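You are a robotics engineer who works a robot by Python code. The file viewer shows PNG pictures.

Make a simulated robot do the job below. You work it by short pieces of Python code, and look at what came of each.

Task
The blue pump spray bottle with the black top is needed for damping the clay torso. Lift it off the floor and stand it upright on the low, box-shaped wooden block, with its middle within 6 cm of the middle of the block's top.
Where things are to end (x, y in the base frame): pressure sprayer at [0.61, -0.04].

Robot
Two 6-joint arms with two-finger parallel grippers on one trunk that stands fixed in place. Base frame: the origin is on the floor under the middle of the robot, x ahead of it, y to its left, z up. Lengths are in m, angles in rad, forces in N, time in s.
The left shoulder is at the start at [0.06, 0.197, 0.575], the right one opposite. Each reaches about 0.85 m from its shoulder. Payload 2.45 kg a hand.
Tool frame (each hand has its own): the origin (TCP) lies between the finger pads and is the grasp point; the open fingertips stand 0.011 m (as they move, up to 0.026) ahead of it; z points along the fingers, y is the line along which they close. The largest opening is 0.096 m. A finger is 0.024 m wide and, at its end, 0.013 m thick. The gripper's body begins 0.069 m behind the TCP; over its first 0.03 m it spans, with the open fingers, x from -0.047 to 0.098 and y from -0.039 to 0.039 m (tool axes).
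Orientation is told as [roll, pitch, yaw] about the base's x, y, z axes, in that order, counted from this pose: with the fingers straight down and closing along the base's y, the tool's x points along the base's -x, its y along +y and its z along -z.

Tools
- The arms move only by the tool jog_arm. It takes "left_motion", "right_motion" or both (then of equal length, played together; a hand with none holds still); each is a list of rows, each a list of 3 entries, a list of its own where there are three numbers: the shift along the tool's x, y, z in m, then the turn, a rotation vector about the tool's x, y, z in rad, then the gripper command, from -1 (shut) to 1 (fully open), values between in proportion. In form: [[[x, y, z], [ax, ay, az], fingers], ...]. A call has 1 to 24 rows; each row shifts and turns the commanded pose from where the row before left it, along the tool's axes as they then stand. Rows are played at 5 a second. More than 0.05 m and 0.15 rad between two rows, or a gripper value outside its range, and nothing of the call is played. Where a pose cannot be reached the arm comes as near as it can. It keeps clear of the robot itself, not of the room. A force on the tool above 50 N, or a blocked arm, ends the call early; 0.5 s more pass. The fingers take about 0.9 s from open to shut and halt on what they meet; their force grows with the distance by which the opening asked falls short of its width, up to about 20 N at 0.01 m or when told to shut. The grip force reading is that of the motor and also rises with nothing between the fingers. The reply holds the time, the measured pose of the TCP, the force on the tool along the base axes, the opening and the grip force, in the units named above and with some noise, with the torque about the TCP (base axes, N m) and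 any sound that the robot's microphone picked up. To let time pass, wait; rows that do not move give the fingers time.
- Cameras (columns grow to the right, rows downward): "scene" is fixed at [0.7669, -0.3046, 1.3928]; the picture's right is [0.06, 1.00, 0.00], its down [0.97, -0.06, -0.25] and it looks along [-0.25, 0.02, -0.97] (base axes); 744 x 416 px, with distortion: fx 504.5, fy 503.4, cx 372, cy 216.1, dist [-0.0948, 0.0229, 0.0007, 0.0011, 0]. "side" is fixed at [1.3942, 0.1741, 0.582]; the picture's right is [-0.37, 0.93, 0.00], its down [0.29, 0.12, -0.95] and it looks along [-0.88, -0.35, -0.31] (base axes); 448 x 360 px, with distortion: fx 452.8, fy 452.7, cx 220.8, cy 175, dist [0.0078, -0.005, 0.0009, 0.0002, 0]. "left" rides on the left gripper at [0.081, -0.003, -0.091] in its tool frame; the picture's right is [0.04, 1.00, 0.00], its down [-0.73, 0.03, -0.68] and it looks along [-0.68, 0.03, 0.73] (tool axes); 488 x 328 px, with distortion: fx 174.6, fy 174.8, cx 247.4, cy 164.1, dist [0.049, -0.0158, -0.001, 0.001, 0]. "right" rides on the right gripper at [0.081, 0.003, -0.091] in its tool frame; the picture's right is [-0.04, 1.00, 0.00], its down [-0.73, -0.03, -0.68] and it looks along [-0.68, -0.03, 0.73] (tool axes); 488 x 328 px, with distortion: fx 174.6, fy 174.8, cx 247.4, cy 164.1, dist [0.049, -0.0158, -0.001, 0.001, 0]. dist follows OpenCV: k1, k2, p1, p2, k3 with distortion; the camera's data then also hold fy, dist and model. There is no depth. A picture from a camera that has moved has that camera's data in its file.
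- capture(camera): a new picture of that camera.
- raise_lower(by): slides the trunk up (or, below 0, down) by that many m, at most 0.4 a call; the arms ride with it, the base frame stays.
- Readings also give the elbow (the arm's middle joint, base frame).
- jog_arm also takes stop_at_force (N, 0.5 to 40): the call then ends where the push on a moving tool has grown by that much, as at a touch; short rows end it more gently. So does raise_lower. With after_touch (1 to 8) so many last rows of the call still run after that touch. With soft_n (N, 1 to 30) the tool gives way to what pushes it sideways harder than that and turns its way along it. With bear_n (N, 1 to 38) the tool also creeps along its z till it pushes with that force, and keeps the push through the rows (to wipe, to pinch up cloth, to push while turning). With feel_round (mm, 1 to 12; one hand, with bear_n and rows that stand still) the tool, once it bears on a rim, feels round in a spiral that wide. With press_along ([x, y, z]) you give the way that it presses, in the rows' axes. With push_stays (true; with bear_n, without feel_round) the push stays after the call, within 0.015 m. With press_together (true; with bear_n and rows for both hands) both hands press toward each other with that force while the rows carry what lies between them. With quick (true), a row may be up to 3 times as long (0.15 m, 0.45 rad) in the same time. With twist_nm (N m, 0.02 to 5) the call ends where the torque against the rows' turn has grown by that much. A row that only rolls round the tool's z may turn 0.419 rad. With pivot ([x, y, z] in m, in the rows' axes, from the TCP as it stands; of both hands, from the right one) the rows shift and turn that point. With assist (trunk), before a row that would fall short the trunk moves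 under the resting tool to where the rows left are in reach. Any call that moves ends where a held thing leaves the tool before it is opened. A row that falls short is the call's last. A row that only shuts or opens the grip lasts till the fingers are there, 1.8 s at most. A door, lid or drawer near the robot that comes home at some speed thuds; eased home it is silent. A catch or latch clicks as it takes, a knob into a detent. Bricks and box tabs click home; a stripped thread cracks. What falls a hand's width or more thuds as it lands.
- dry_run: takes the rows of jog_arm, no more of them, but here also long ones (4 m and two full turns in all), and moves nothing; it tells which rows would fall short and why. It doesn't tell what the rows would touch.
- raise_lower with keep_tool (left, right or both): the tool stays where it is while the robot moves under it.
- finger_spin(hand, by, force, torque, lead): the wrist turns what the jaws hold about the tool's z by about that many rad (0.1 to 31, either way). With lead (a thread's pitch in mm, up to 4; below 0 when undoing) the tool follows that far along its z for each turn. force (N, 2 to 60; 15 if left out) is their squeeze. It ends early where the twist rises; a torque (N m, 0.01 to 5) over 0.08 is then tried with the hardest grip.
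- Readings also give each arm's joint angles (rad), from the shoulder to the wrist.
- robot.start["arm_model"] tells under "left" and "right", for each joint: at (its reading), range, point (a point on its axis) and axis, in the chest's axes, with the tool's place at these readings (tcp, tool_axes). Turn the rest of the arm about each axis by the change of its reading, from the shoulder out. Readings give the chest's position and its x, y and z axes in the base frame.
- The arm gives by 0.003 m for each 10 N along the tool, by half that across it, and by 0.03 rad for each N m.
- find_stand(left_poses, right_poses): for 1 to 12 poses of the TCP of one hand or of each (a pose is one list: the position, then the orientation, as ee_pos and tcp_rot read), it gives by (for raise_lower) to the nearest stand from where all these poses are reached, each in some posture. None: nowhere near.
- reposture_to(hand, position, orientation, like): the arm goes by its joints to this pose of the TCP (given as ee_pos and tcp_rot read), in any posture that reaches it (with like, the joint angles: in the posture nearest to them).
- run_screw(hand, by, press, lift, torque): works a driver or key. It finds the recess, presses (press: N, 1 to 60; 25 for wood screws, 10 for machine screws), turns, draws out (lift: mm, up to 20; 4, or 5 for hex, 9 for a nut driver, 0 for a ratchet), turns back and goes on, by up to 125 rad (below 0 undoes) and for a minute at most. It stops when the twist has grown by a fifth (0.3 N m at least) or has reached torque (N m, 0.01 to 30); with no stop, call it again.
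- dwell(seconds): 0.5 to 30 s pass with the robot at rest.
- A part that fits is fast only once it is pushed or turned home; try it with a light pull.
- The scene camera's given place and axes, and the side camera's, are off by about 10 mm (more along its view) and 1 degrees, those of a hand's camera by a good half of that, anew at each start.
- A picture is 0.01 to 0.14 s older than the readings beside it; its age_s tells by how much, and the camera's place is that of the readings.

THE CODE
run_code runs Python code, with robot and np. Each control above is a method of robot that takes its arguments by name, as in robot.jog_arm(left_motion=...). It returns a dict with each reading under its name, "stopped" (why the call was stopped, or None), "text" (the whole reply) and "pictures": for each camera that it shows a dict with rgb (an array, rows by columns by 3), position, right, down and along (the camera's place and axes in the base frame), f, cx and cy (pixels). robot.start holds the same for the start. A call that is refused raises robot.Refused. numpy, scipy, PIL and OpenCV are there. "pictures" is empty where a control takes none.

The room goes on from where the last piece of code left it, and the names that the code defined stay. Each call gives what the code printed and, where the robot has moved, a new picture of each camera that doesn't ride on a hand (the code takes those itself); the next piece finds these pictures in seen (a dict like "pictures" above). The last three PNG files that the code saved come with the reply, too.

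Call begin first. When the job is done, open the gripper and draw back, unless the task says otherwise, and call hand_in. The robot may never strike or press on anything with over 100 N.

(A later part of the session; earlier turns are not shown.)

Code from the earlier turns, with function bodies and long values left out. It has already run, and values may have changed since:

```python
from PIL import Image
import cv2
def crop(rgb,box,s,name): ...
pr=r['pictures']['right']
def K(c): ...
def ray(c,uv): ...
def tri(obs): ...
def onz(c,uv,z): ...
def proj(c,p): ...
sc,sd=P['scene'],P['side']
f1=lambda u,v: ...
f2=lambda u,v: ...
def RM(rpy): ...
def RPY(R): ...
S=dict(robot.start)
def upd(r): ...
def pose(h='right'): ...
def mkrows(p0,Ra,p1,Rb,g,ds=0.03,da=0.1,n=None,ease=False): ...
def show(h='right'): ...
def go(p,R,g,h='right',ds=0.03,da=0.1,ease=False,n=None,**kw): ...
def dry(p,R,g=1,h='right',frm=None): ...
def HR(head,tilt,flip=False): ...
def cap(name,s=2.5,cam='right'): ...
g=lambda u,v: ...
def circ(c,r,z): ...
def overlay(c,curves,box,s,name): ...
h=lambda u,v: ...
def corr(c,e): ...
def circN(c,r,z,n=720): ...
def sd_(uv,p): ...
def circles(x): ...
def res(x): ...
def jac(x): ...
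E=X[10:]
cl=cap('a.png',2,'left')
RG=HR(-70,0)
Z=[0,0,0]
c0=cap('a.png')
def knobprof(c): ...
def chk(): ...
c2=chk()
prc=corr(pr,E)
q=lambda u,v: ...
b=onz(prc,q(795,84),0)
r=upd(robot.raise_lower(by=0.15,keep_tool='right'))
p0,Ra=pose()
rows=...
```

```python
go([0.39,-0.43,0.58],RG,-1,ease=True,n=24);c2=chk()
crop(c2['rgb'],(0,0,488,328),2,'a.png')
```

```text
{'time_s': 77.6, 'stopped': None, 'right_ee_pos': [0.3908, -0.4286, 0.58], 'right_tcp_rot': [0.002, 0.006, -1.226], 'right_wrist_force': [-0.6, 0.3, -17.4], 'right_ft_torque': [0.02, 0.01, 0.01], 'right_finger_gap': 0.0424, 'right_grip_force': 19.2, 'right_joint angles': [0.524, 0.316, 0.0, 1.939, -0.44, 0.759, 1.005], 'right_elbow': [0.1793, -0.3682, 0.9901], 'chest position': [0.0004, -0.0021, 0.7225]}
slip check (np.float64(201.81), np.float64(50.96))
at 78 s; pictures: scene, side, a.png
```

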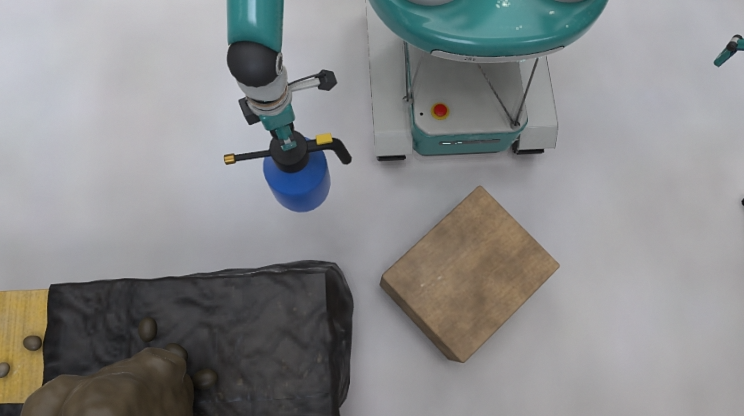

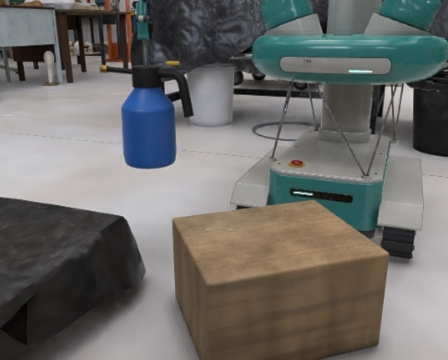

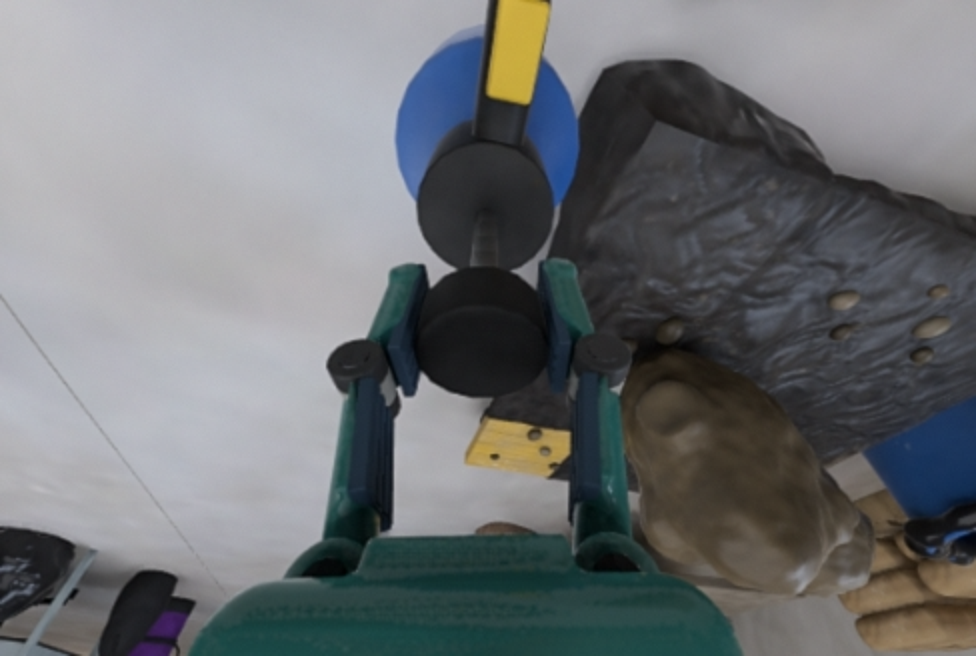

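```python
def edge(c):
    im=c['rgb'].astype(float).mean(2)[:,238:245].mean(1)
    d=np.diff(im)
    return 120+int(np.argmin(d[120:142])), 188+int(np.argmax(d[188:208]))
print(edge(c0),edge(c2))
go([0.51,-0.215,0.58],RG,-1,ease=True,n=24);c2=chk();print(edge(c2))
crop(c2['rgb'],(0,0,488,328),2,'a.png')
```

```text
(136, 202) (132, 198)
{'time_s': 82.6, 'stopped': None, 'right_ee_pos': [0.5108, -0.2156, 0.5789], 'right_tcp_rot': [-0.005, -0.005, -1.22], 'right_wrist_force': [-0.1, 0.3, -16.4], 'right_ft_torque': [0.02, -0.02, 0.0], 'right_finger_gap': 0.0424, 'right_grip_force': 18.8, 'right_joint angles': [-0.024, 0.611, 0.0, 1.733, -0.475, 0.866, 1.569], 'right_elbow': [0.2801, -0.2786, 0.9626], 'chest position': [0.0007, -0.0017, 0.7225]}
slip check (np.float64(203.16), np.float64(49.98))
(132, 202)
at 83 s; pictures: scene, side, a.png
```

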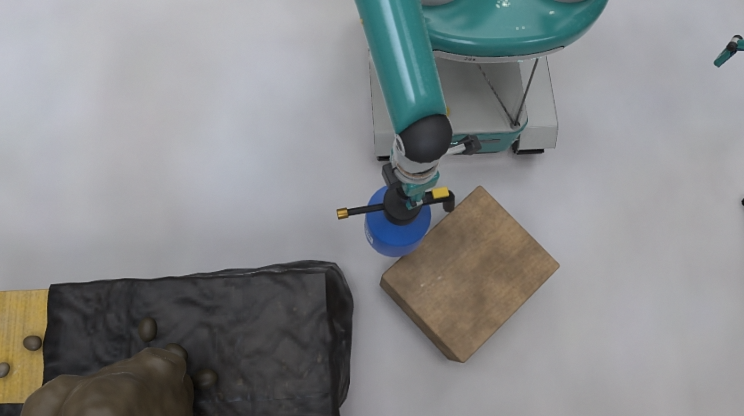

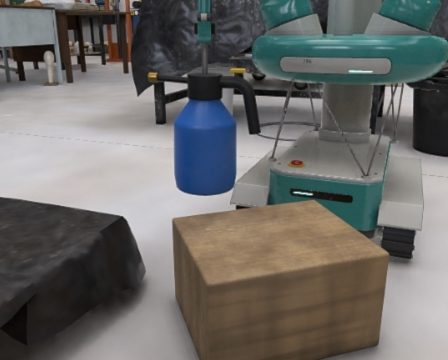

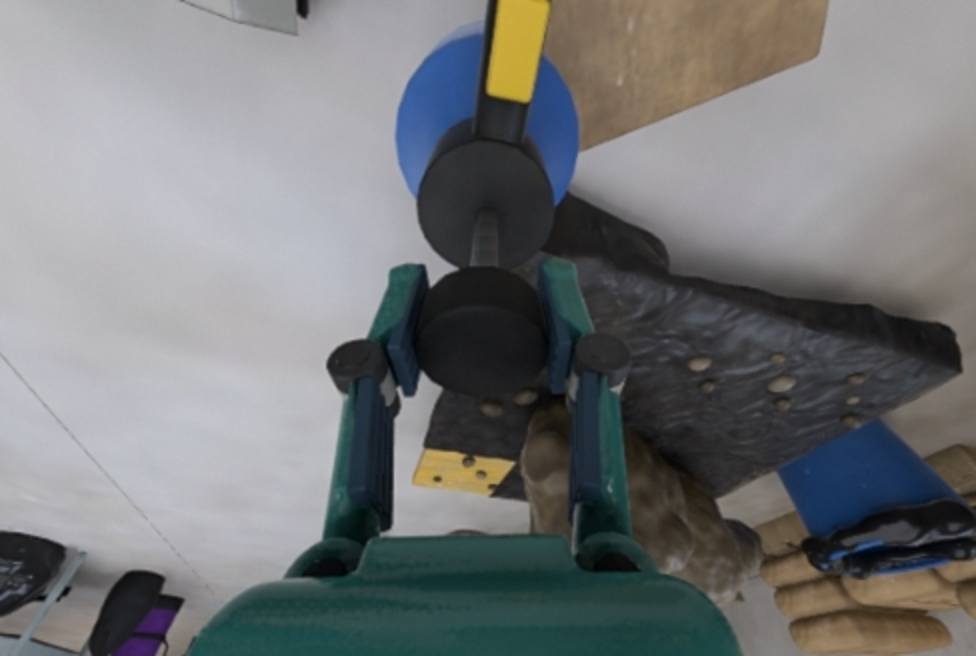

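```python
go([0.61,-0.04,0.575],RG,-1,ease=True,n=24);c2=chk();print(edge(c2))
crop(c2['rgb'],(0,0,488,328),2,'a.png')
cap('b.png',2,'left')
```

```text
{'time_s': 87.9, 'stopped': None, 'right_ee_pos': [0.6093, -0.0387, 0.5759], 'right_tcp_rot': [-0.001, 0.001, -1.221], 'right_wrist_force': [0.1, -0.2, -17.0], 'right_ft_torque': [-0.01, 0.03, 0.01], 'right_finger_gap': 0.0424, 'right_grip_force': 18.8, 'right_joint angles': [-0.307, 1.072, 0.0, 1.026, -0.363, 1.176, 1.689], 'right_elbow': [0.3571, -0.1542, 0.8793], 'chest position': [0.0012, 0.0005, 0.7228]}
slip check (np.float64(211.7), np.float64(50.16))
(131, 197)
view 8 [0.3212 0.4149 0.7758]
at 88 s; pictures: scene, side, a.png, b.png
```

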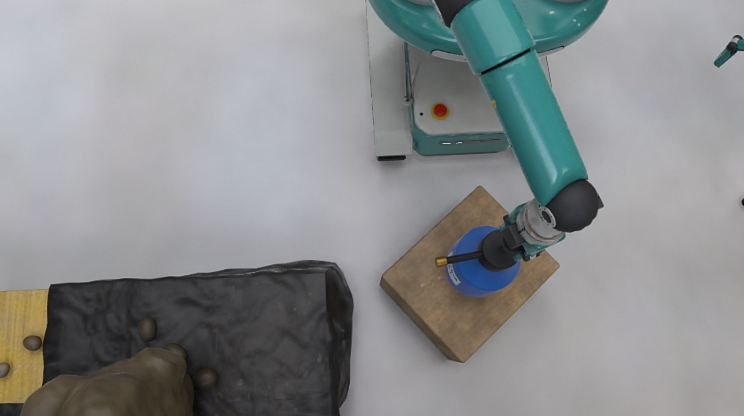

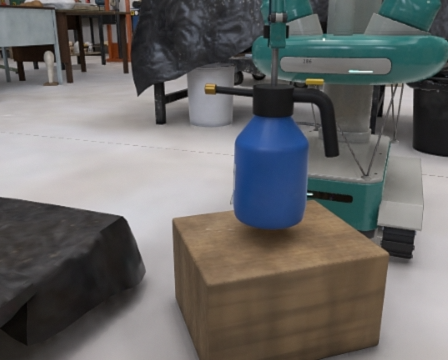

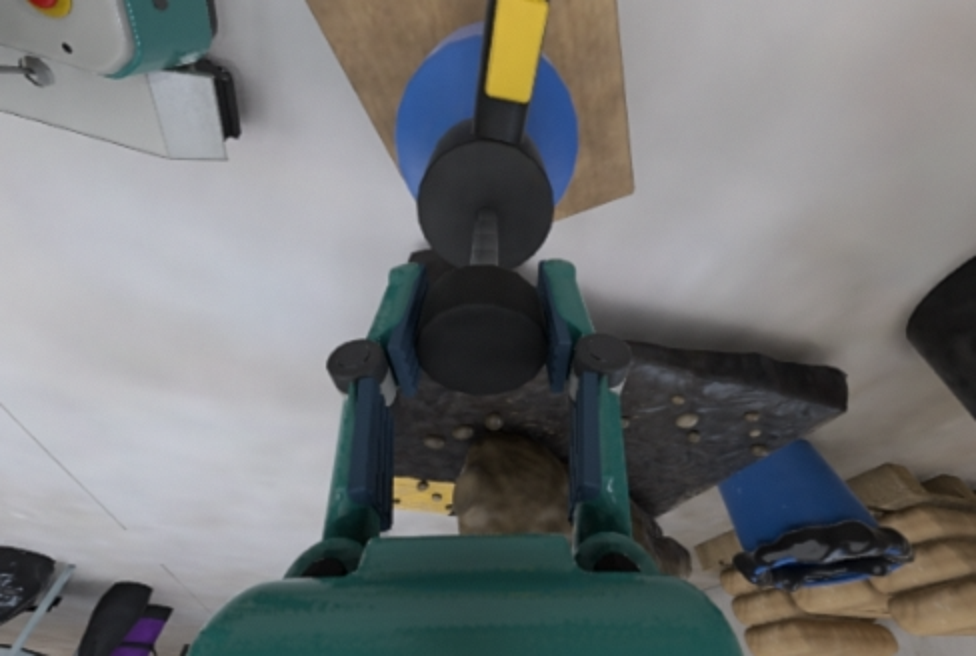

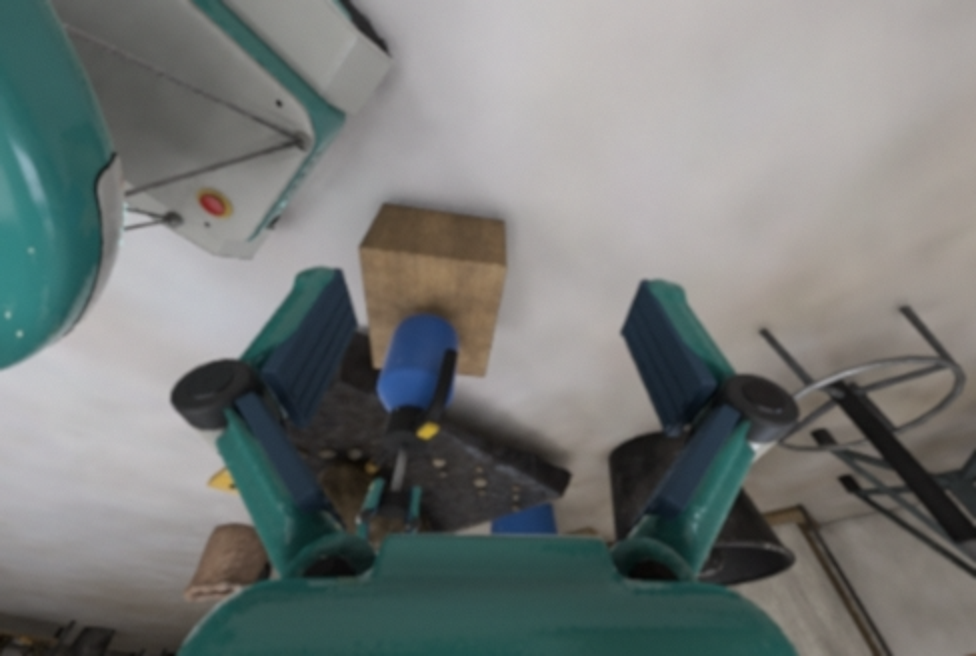

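```python
r=upd(robot.jog_arm(right_motion=[[[0,0,0.0025],Z,-1]]*24,stop_at_force=10));print(r['stopped']);show()
r=upd(robot.dwell(seconds=1));print(r['text'])
```

```text
stopped in row 18 (right hand): the force on the tool changed by as much as was asked; the commanded pose now lies on the row's line, as far along as the tool got
{'time_s': 91.9, 'stopped': "stopped in row 18 (right hand): the force on the tool changed by as much as was asked; the commanded pose now lies on the row's line, as far along as the tool got", 'right_ee_pos': [0.6105, -0.0413, 0.5413], 'right_tcp_rot': [0.001, 0.001, -1.221], 'right_wrist_force': [0.5, -0.1, -12.6], 'right_ft_torque': [0.01, -0.01, 0.02], 'right_finger_gap': 0.0424, 'right_grip_force': 19.9, 'right_joint angles': [-0.286, 1.114, 0.0, 1.056, -0.379, 1.101, 1.7], 'right_elbow': [0.3649, -0.1513, 0.8625], 'chest position': [0.001, 0.0005, 0.7228]}
time_s: 92.9
left_ee_pos: [0.3801, 0.3591, 0.6859]
left_tcp_rot: [-0.001, -0.004, -0.781]
left_wrist_force: [0.1, -0.6, -0.3]
left_mean force: [0.03, -0.26, 0.06]
left_ft_torque: [0.0, -0.04, 0.05]
left_finger_gap: 0.0961
left_grip_force: 0.0
left_joint angles: [0.278, 0.082, 0.0, 1.976, -0.393, 1.019, -0.862]
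left_elbow: [0.1214, 0.3262, 1.029]
right_ee_pos: [0.6104, -0.0413, 0.5413]
right_tcp_rot: [0.001, 0.001, -1.221]
right_wrist_force: [0.4, -0.9, -13.9]
right_mean force: [0.37, -0.38, -13.5]
right_ft_torque: [0.02, -0.01, 0.0]
right_finger_gap: 0.0424
right_grip_force: 18.5
right_joint angles: [-0.286, 1.114, 0.0, 1.058, -0.379, 1.1, 1.7]
right_elbow: [0.3649, -0.1513, 0.8625]
trunk travel left (down, up): [-0.2, 0.39]
chest position: [0.001, 0.0005, 0.7228]
chest axes: [[1.0, 0.0, -0.0019], [0.0, 1.0, 0.0001], [0.0019, -0.0001, 1.0]]
at 93 s; pictures: scene, side
```

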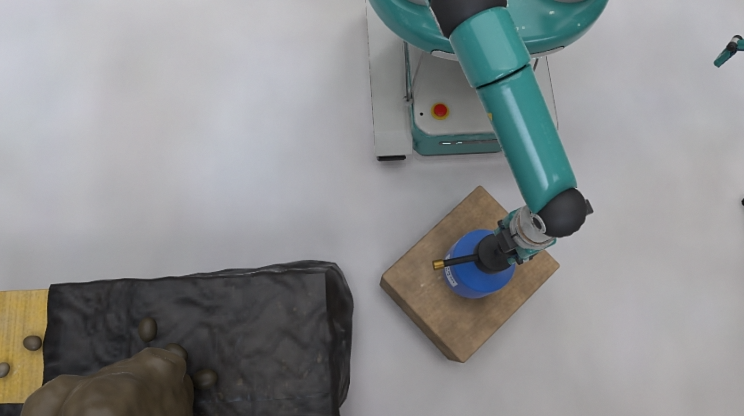

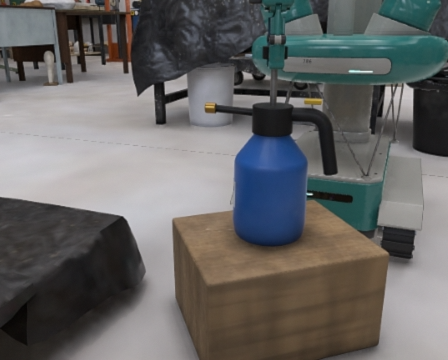

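```python
for i in range(8):
    r=upd(robot.jog_arm(right_motion=[[[0,0,0.001],Z,-1]]+[[Z,Z,-1]]*4))
    print(r['right_ee_pos'],r['right_mean force'],r['right_ft_torque'])
    if r['right_mean force'][2]>-3: break
```

```text
[0.6103, -0.0414, 0.5413] [0.34, -0.79, -11.53] [0.0, -0.02, 0.02]
[0.6101, -0.0416, 0.5413] [0.72, -0.85, -9.1] [-0.01, 0.01, 0.02]
[0.6101, -0.0416, 0.5413] [0.55, -1.27, -8.14] [0.04, -0.02, 0.01]
[0.6093, -0.0408, 0.5418] [1.48, -1.28, -6.03] [0.03, -0.02, 0.0]
[0.6097, -0.0405, 0.5418] [0.95, -1.96, -2.91] [-0.01, 0.02, 0.0]
at 98 s; pictures: scene, side
```

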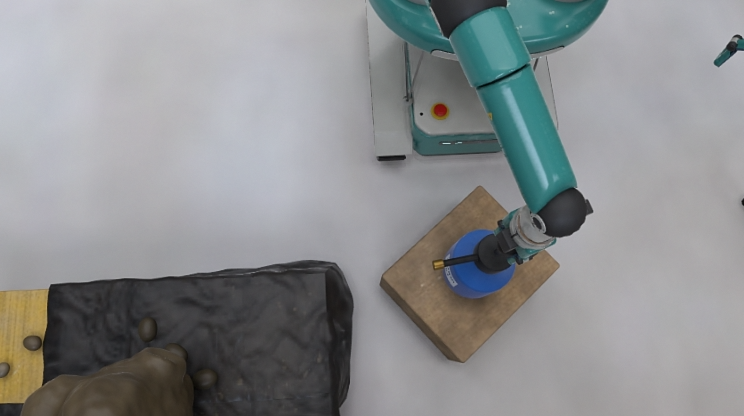

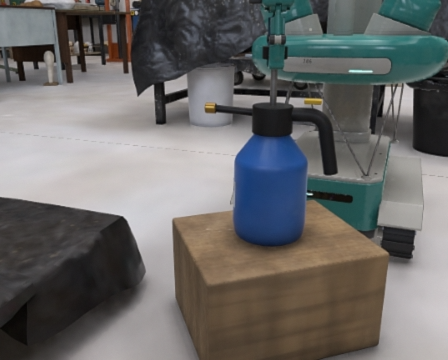

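```python
r=upd(robot.jog_arm(right_motion=[[Z,Z,v] for v in (-0.5,-0.3,-0.2,-0.15,-0.1,-0.05,0,0.1,0.25,0.5,0.75,1,1,1,1)]));show()
c=cap('a.png',2)
```

```text
{'time_s': 103.3, 'stopped': None, 'right_ee_pos': [0.6095, -0.0395, 0.5415], 'right_tcp_rot': [0.008, 0.0, -1.222], 'right_wrist_force': [-0.3, 0.2, -0.1], 'right_ft_torque': [0.0, 0.0, 0.03], 'right_finger_gap': 0.0963, 'right_grip_force': 0.0, 'right_joint angles': [-0.284, 1.114, 0.0, 1.058, -0.379, 1.094, 1.702], 'right_elbow': [0.3644, -0.1531, 0.8637], 'chest position': [0.0002, -0.0, 0.7235]}
view 9 [0.5853 0.0374 0.6319]
at 103 s; pictures: scene, side, a.png
```

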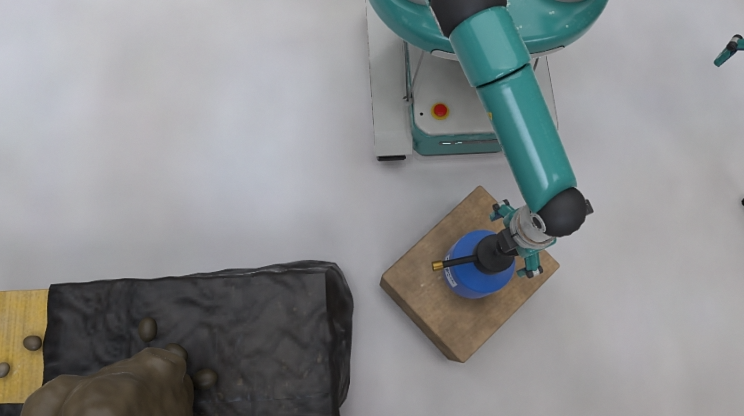

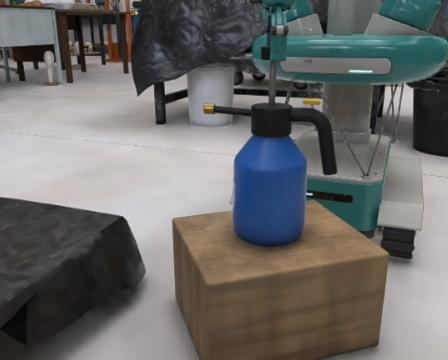

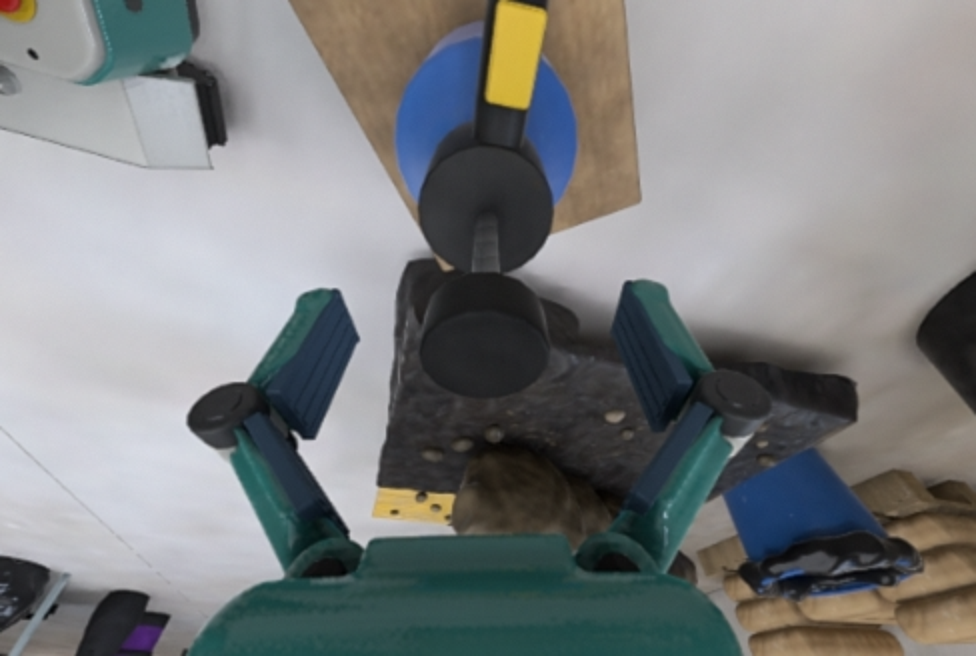

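```python
go([0.6095,-0.0395,0.64],RG,1,ease=True,ds=0.02)
if S['right_ee_pos'][2]>0.62:
    go([0.40,-0.36,0.68],HR(20,0),1,ease=True)
upd(robot.dwell(seconds=3))
s1=robot.capture(camera='scene')['pictures']['scene'];s2=robot.capture(camera='side')['pictures']['side']
crop(s1['rgb'],(360,170,580,380),4,'a.png');crop(s2['rgb'],(150,30,410,360),3,'b.png')
d=np.abs(cv2.GaussianBlur(s1['rgb'],(5,5),0).astype(float)-cv2.GaussianBlur(sc['rgb'],(5,5),0)).mean(2)
Image.fromarray(np.clip(d*6,0,255).astype(np.uint8)).save('c.png')
```

```text
{'time_s': 105.4, 'stopped': None, 'right_ee_pos': [0.6097, -0.0401, 0.6338], 'right_tcp_rot': [-0.002, 0.002, -1.222], 'right_wrist_force': [-0.7, -0.3, -0.3], 'right_ft_torque': [0.01, 0.02, 0.01], 'right_finger_gap': 0.0963, 'right_grip_force': 0.2, 'right_joint angles': [-0.337, 1.028, 0.0, 0.918, -0.337, 1.33, 1.662], 'right_elbow': [0.3485, -0.1483, 0.8943], 'chest position': [0.0002, -0.0, 0.7235]}
{'time_s': 111.9, 'stopped': None, 'right_ee_pos': [0.4012, -0.3591, 0.6797], 'right_tcp_rot': [-0.005, 0.002, 0.346], 'right_wrist_force': [0.4, -0.1, -0.5], 'right_ft_torque': [0.01, 0.03, 0.02], 'right_finger_gap': 0.0963, 'right_grip_force': 0.1, 'right_joint angles': [0.258, 0.143, 0.0, 1.916, -0.405, 1.025, -0.403], 'right_elbow': [0.1399, -0.3288, 1.0258], 'chest position': [0.0001, -0.0, 0.7235]}
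at 115 s; pictures: scene, side, a.png, b.png, c.png
```

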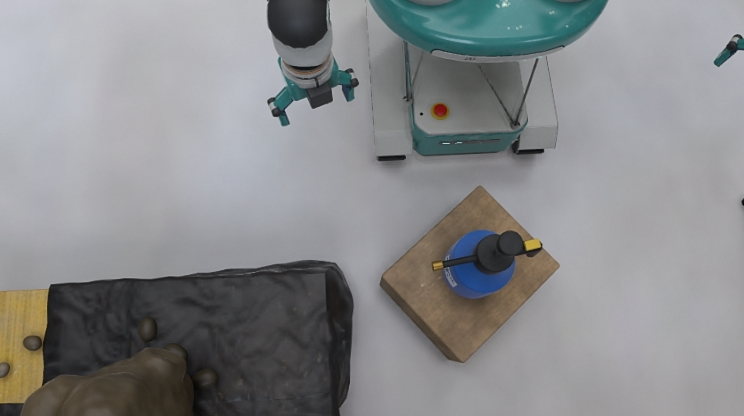

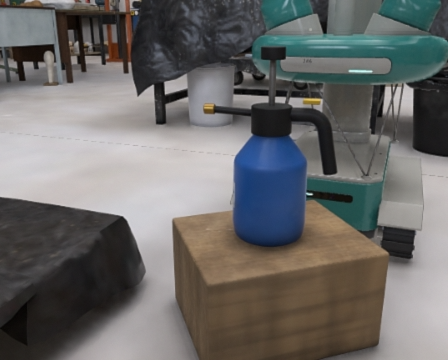

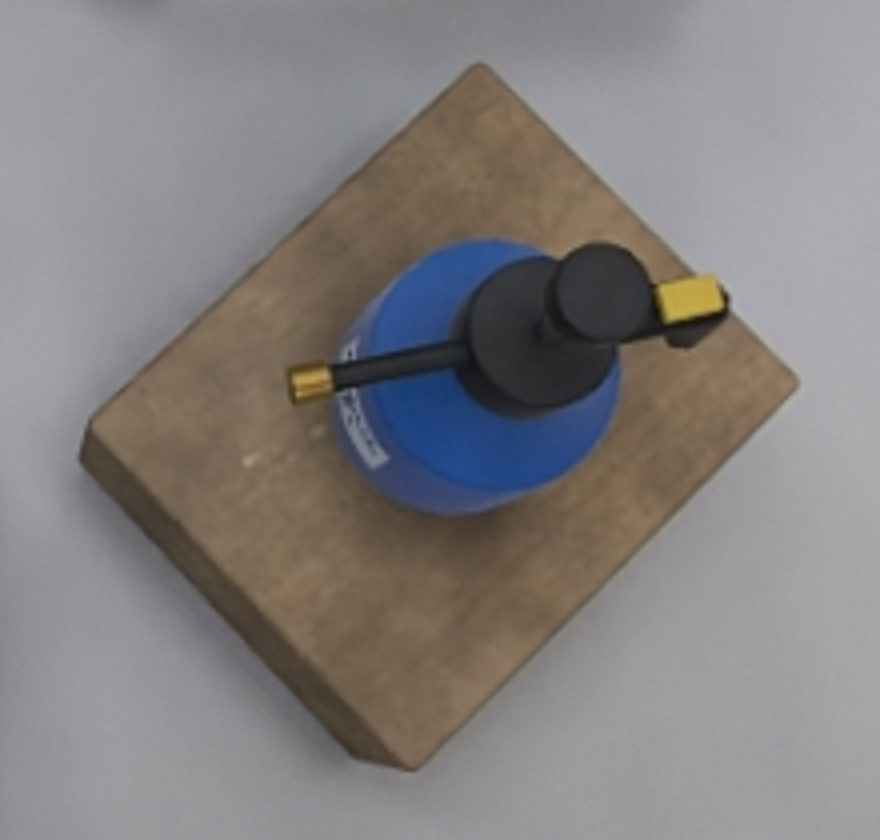

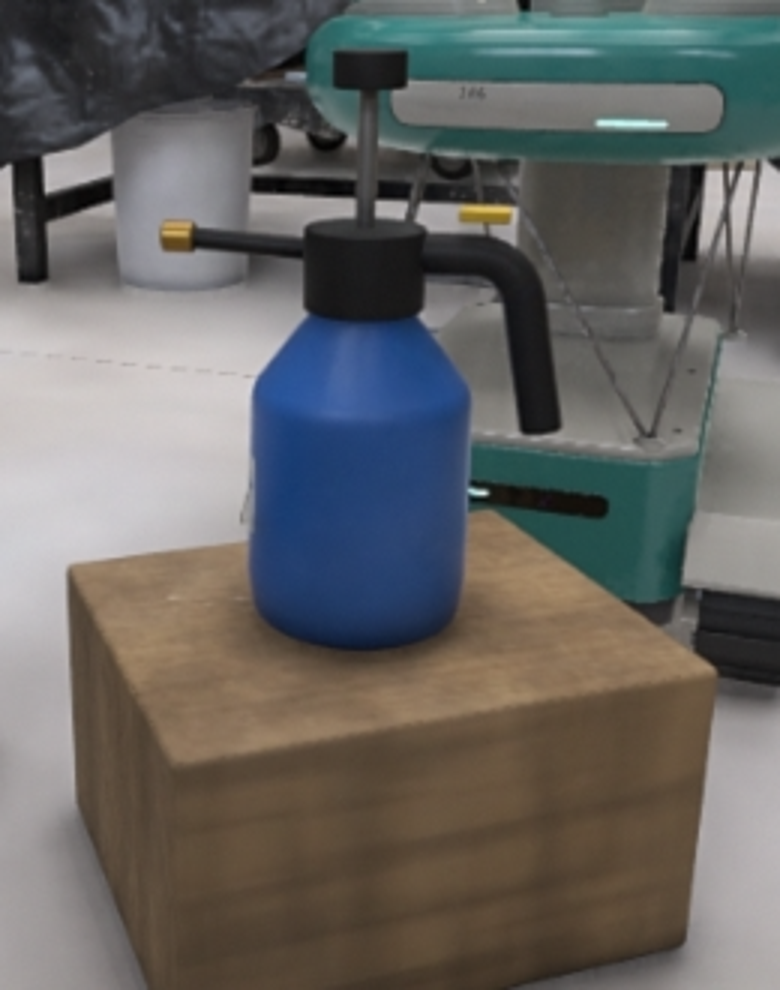

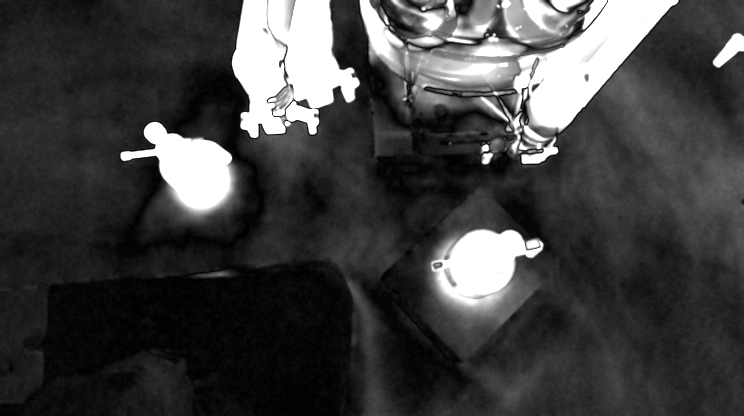

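```python
k,_=tri([(s1,(360+602/4-.5,170+290/4-.5)),(s2,(150+371/3-.5,30+51/3-.5))])
cs=[tri([(sc,a),(sd,b)])[0] for a,b in [((480,186),(313,200)),((560,265),(388,254)),((464,362),(208,285)),((382,277),(173,219))]]
m=np.mean(cs,0);print(k,m,np.linalg.norm((k-m)[:2]),k[2]-m[2])
```

```text
[ 0.6106 -0.0487  0.5449] [ 0.6092 -0.0433  0.1883] 0.005547322336988184 0.3565640630032155
at 115 s; pictures: none, as the robot has not moved
```

Request:
hand_in()

```text
Handed in.
```

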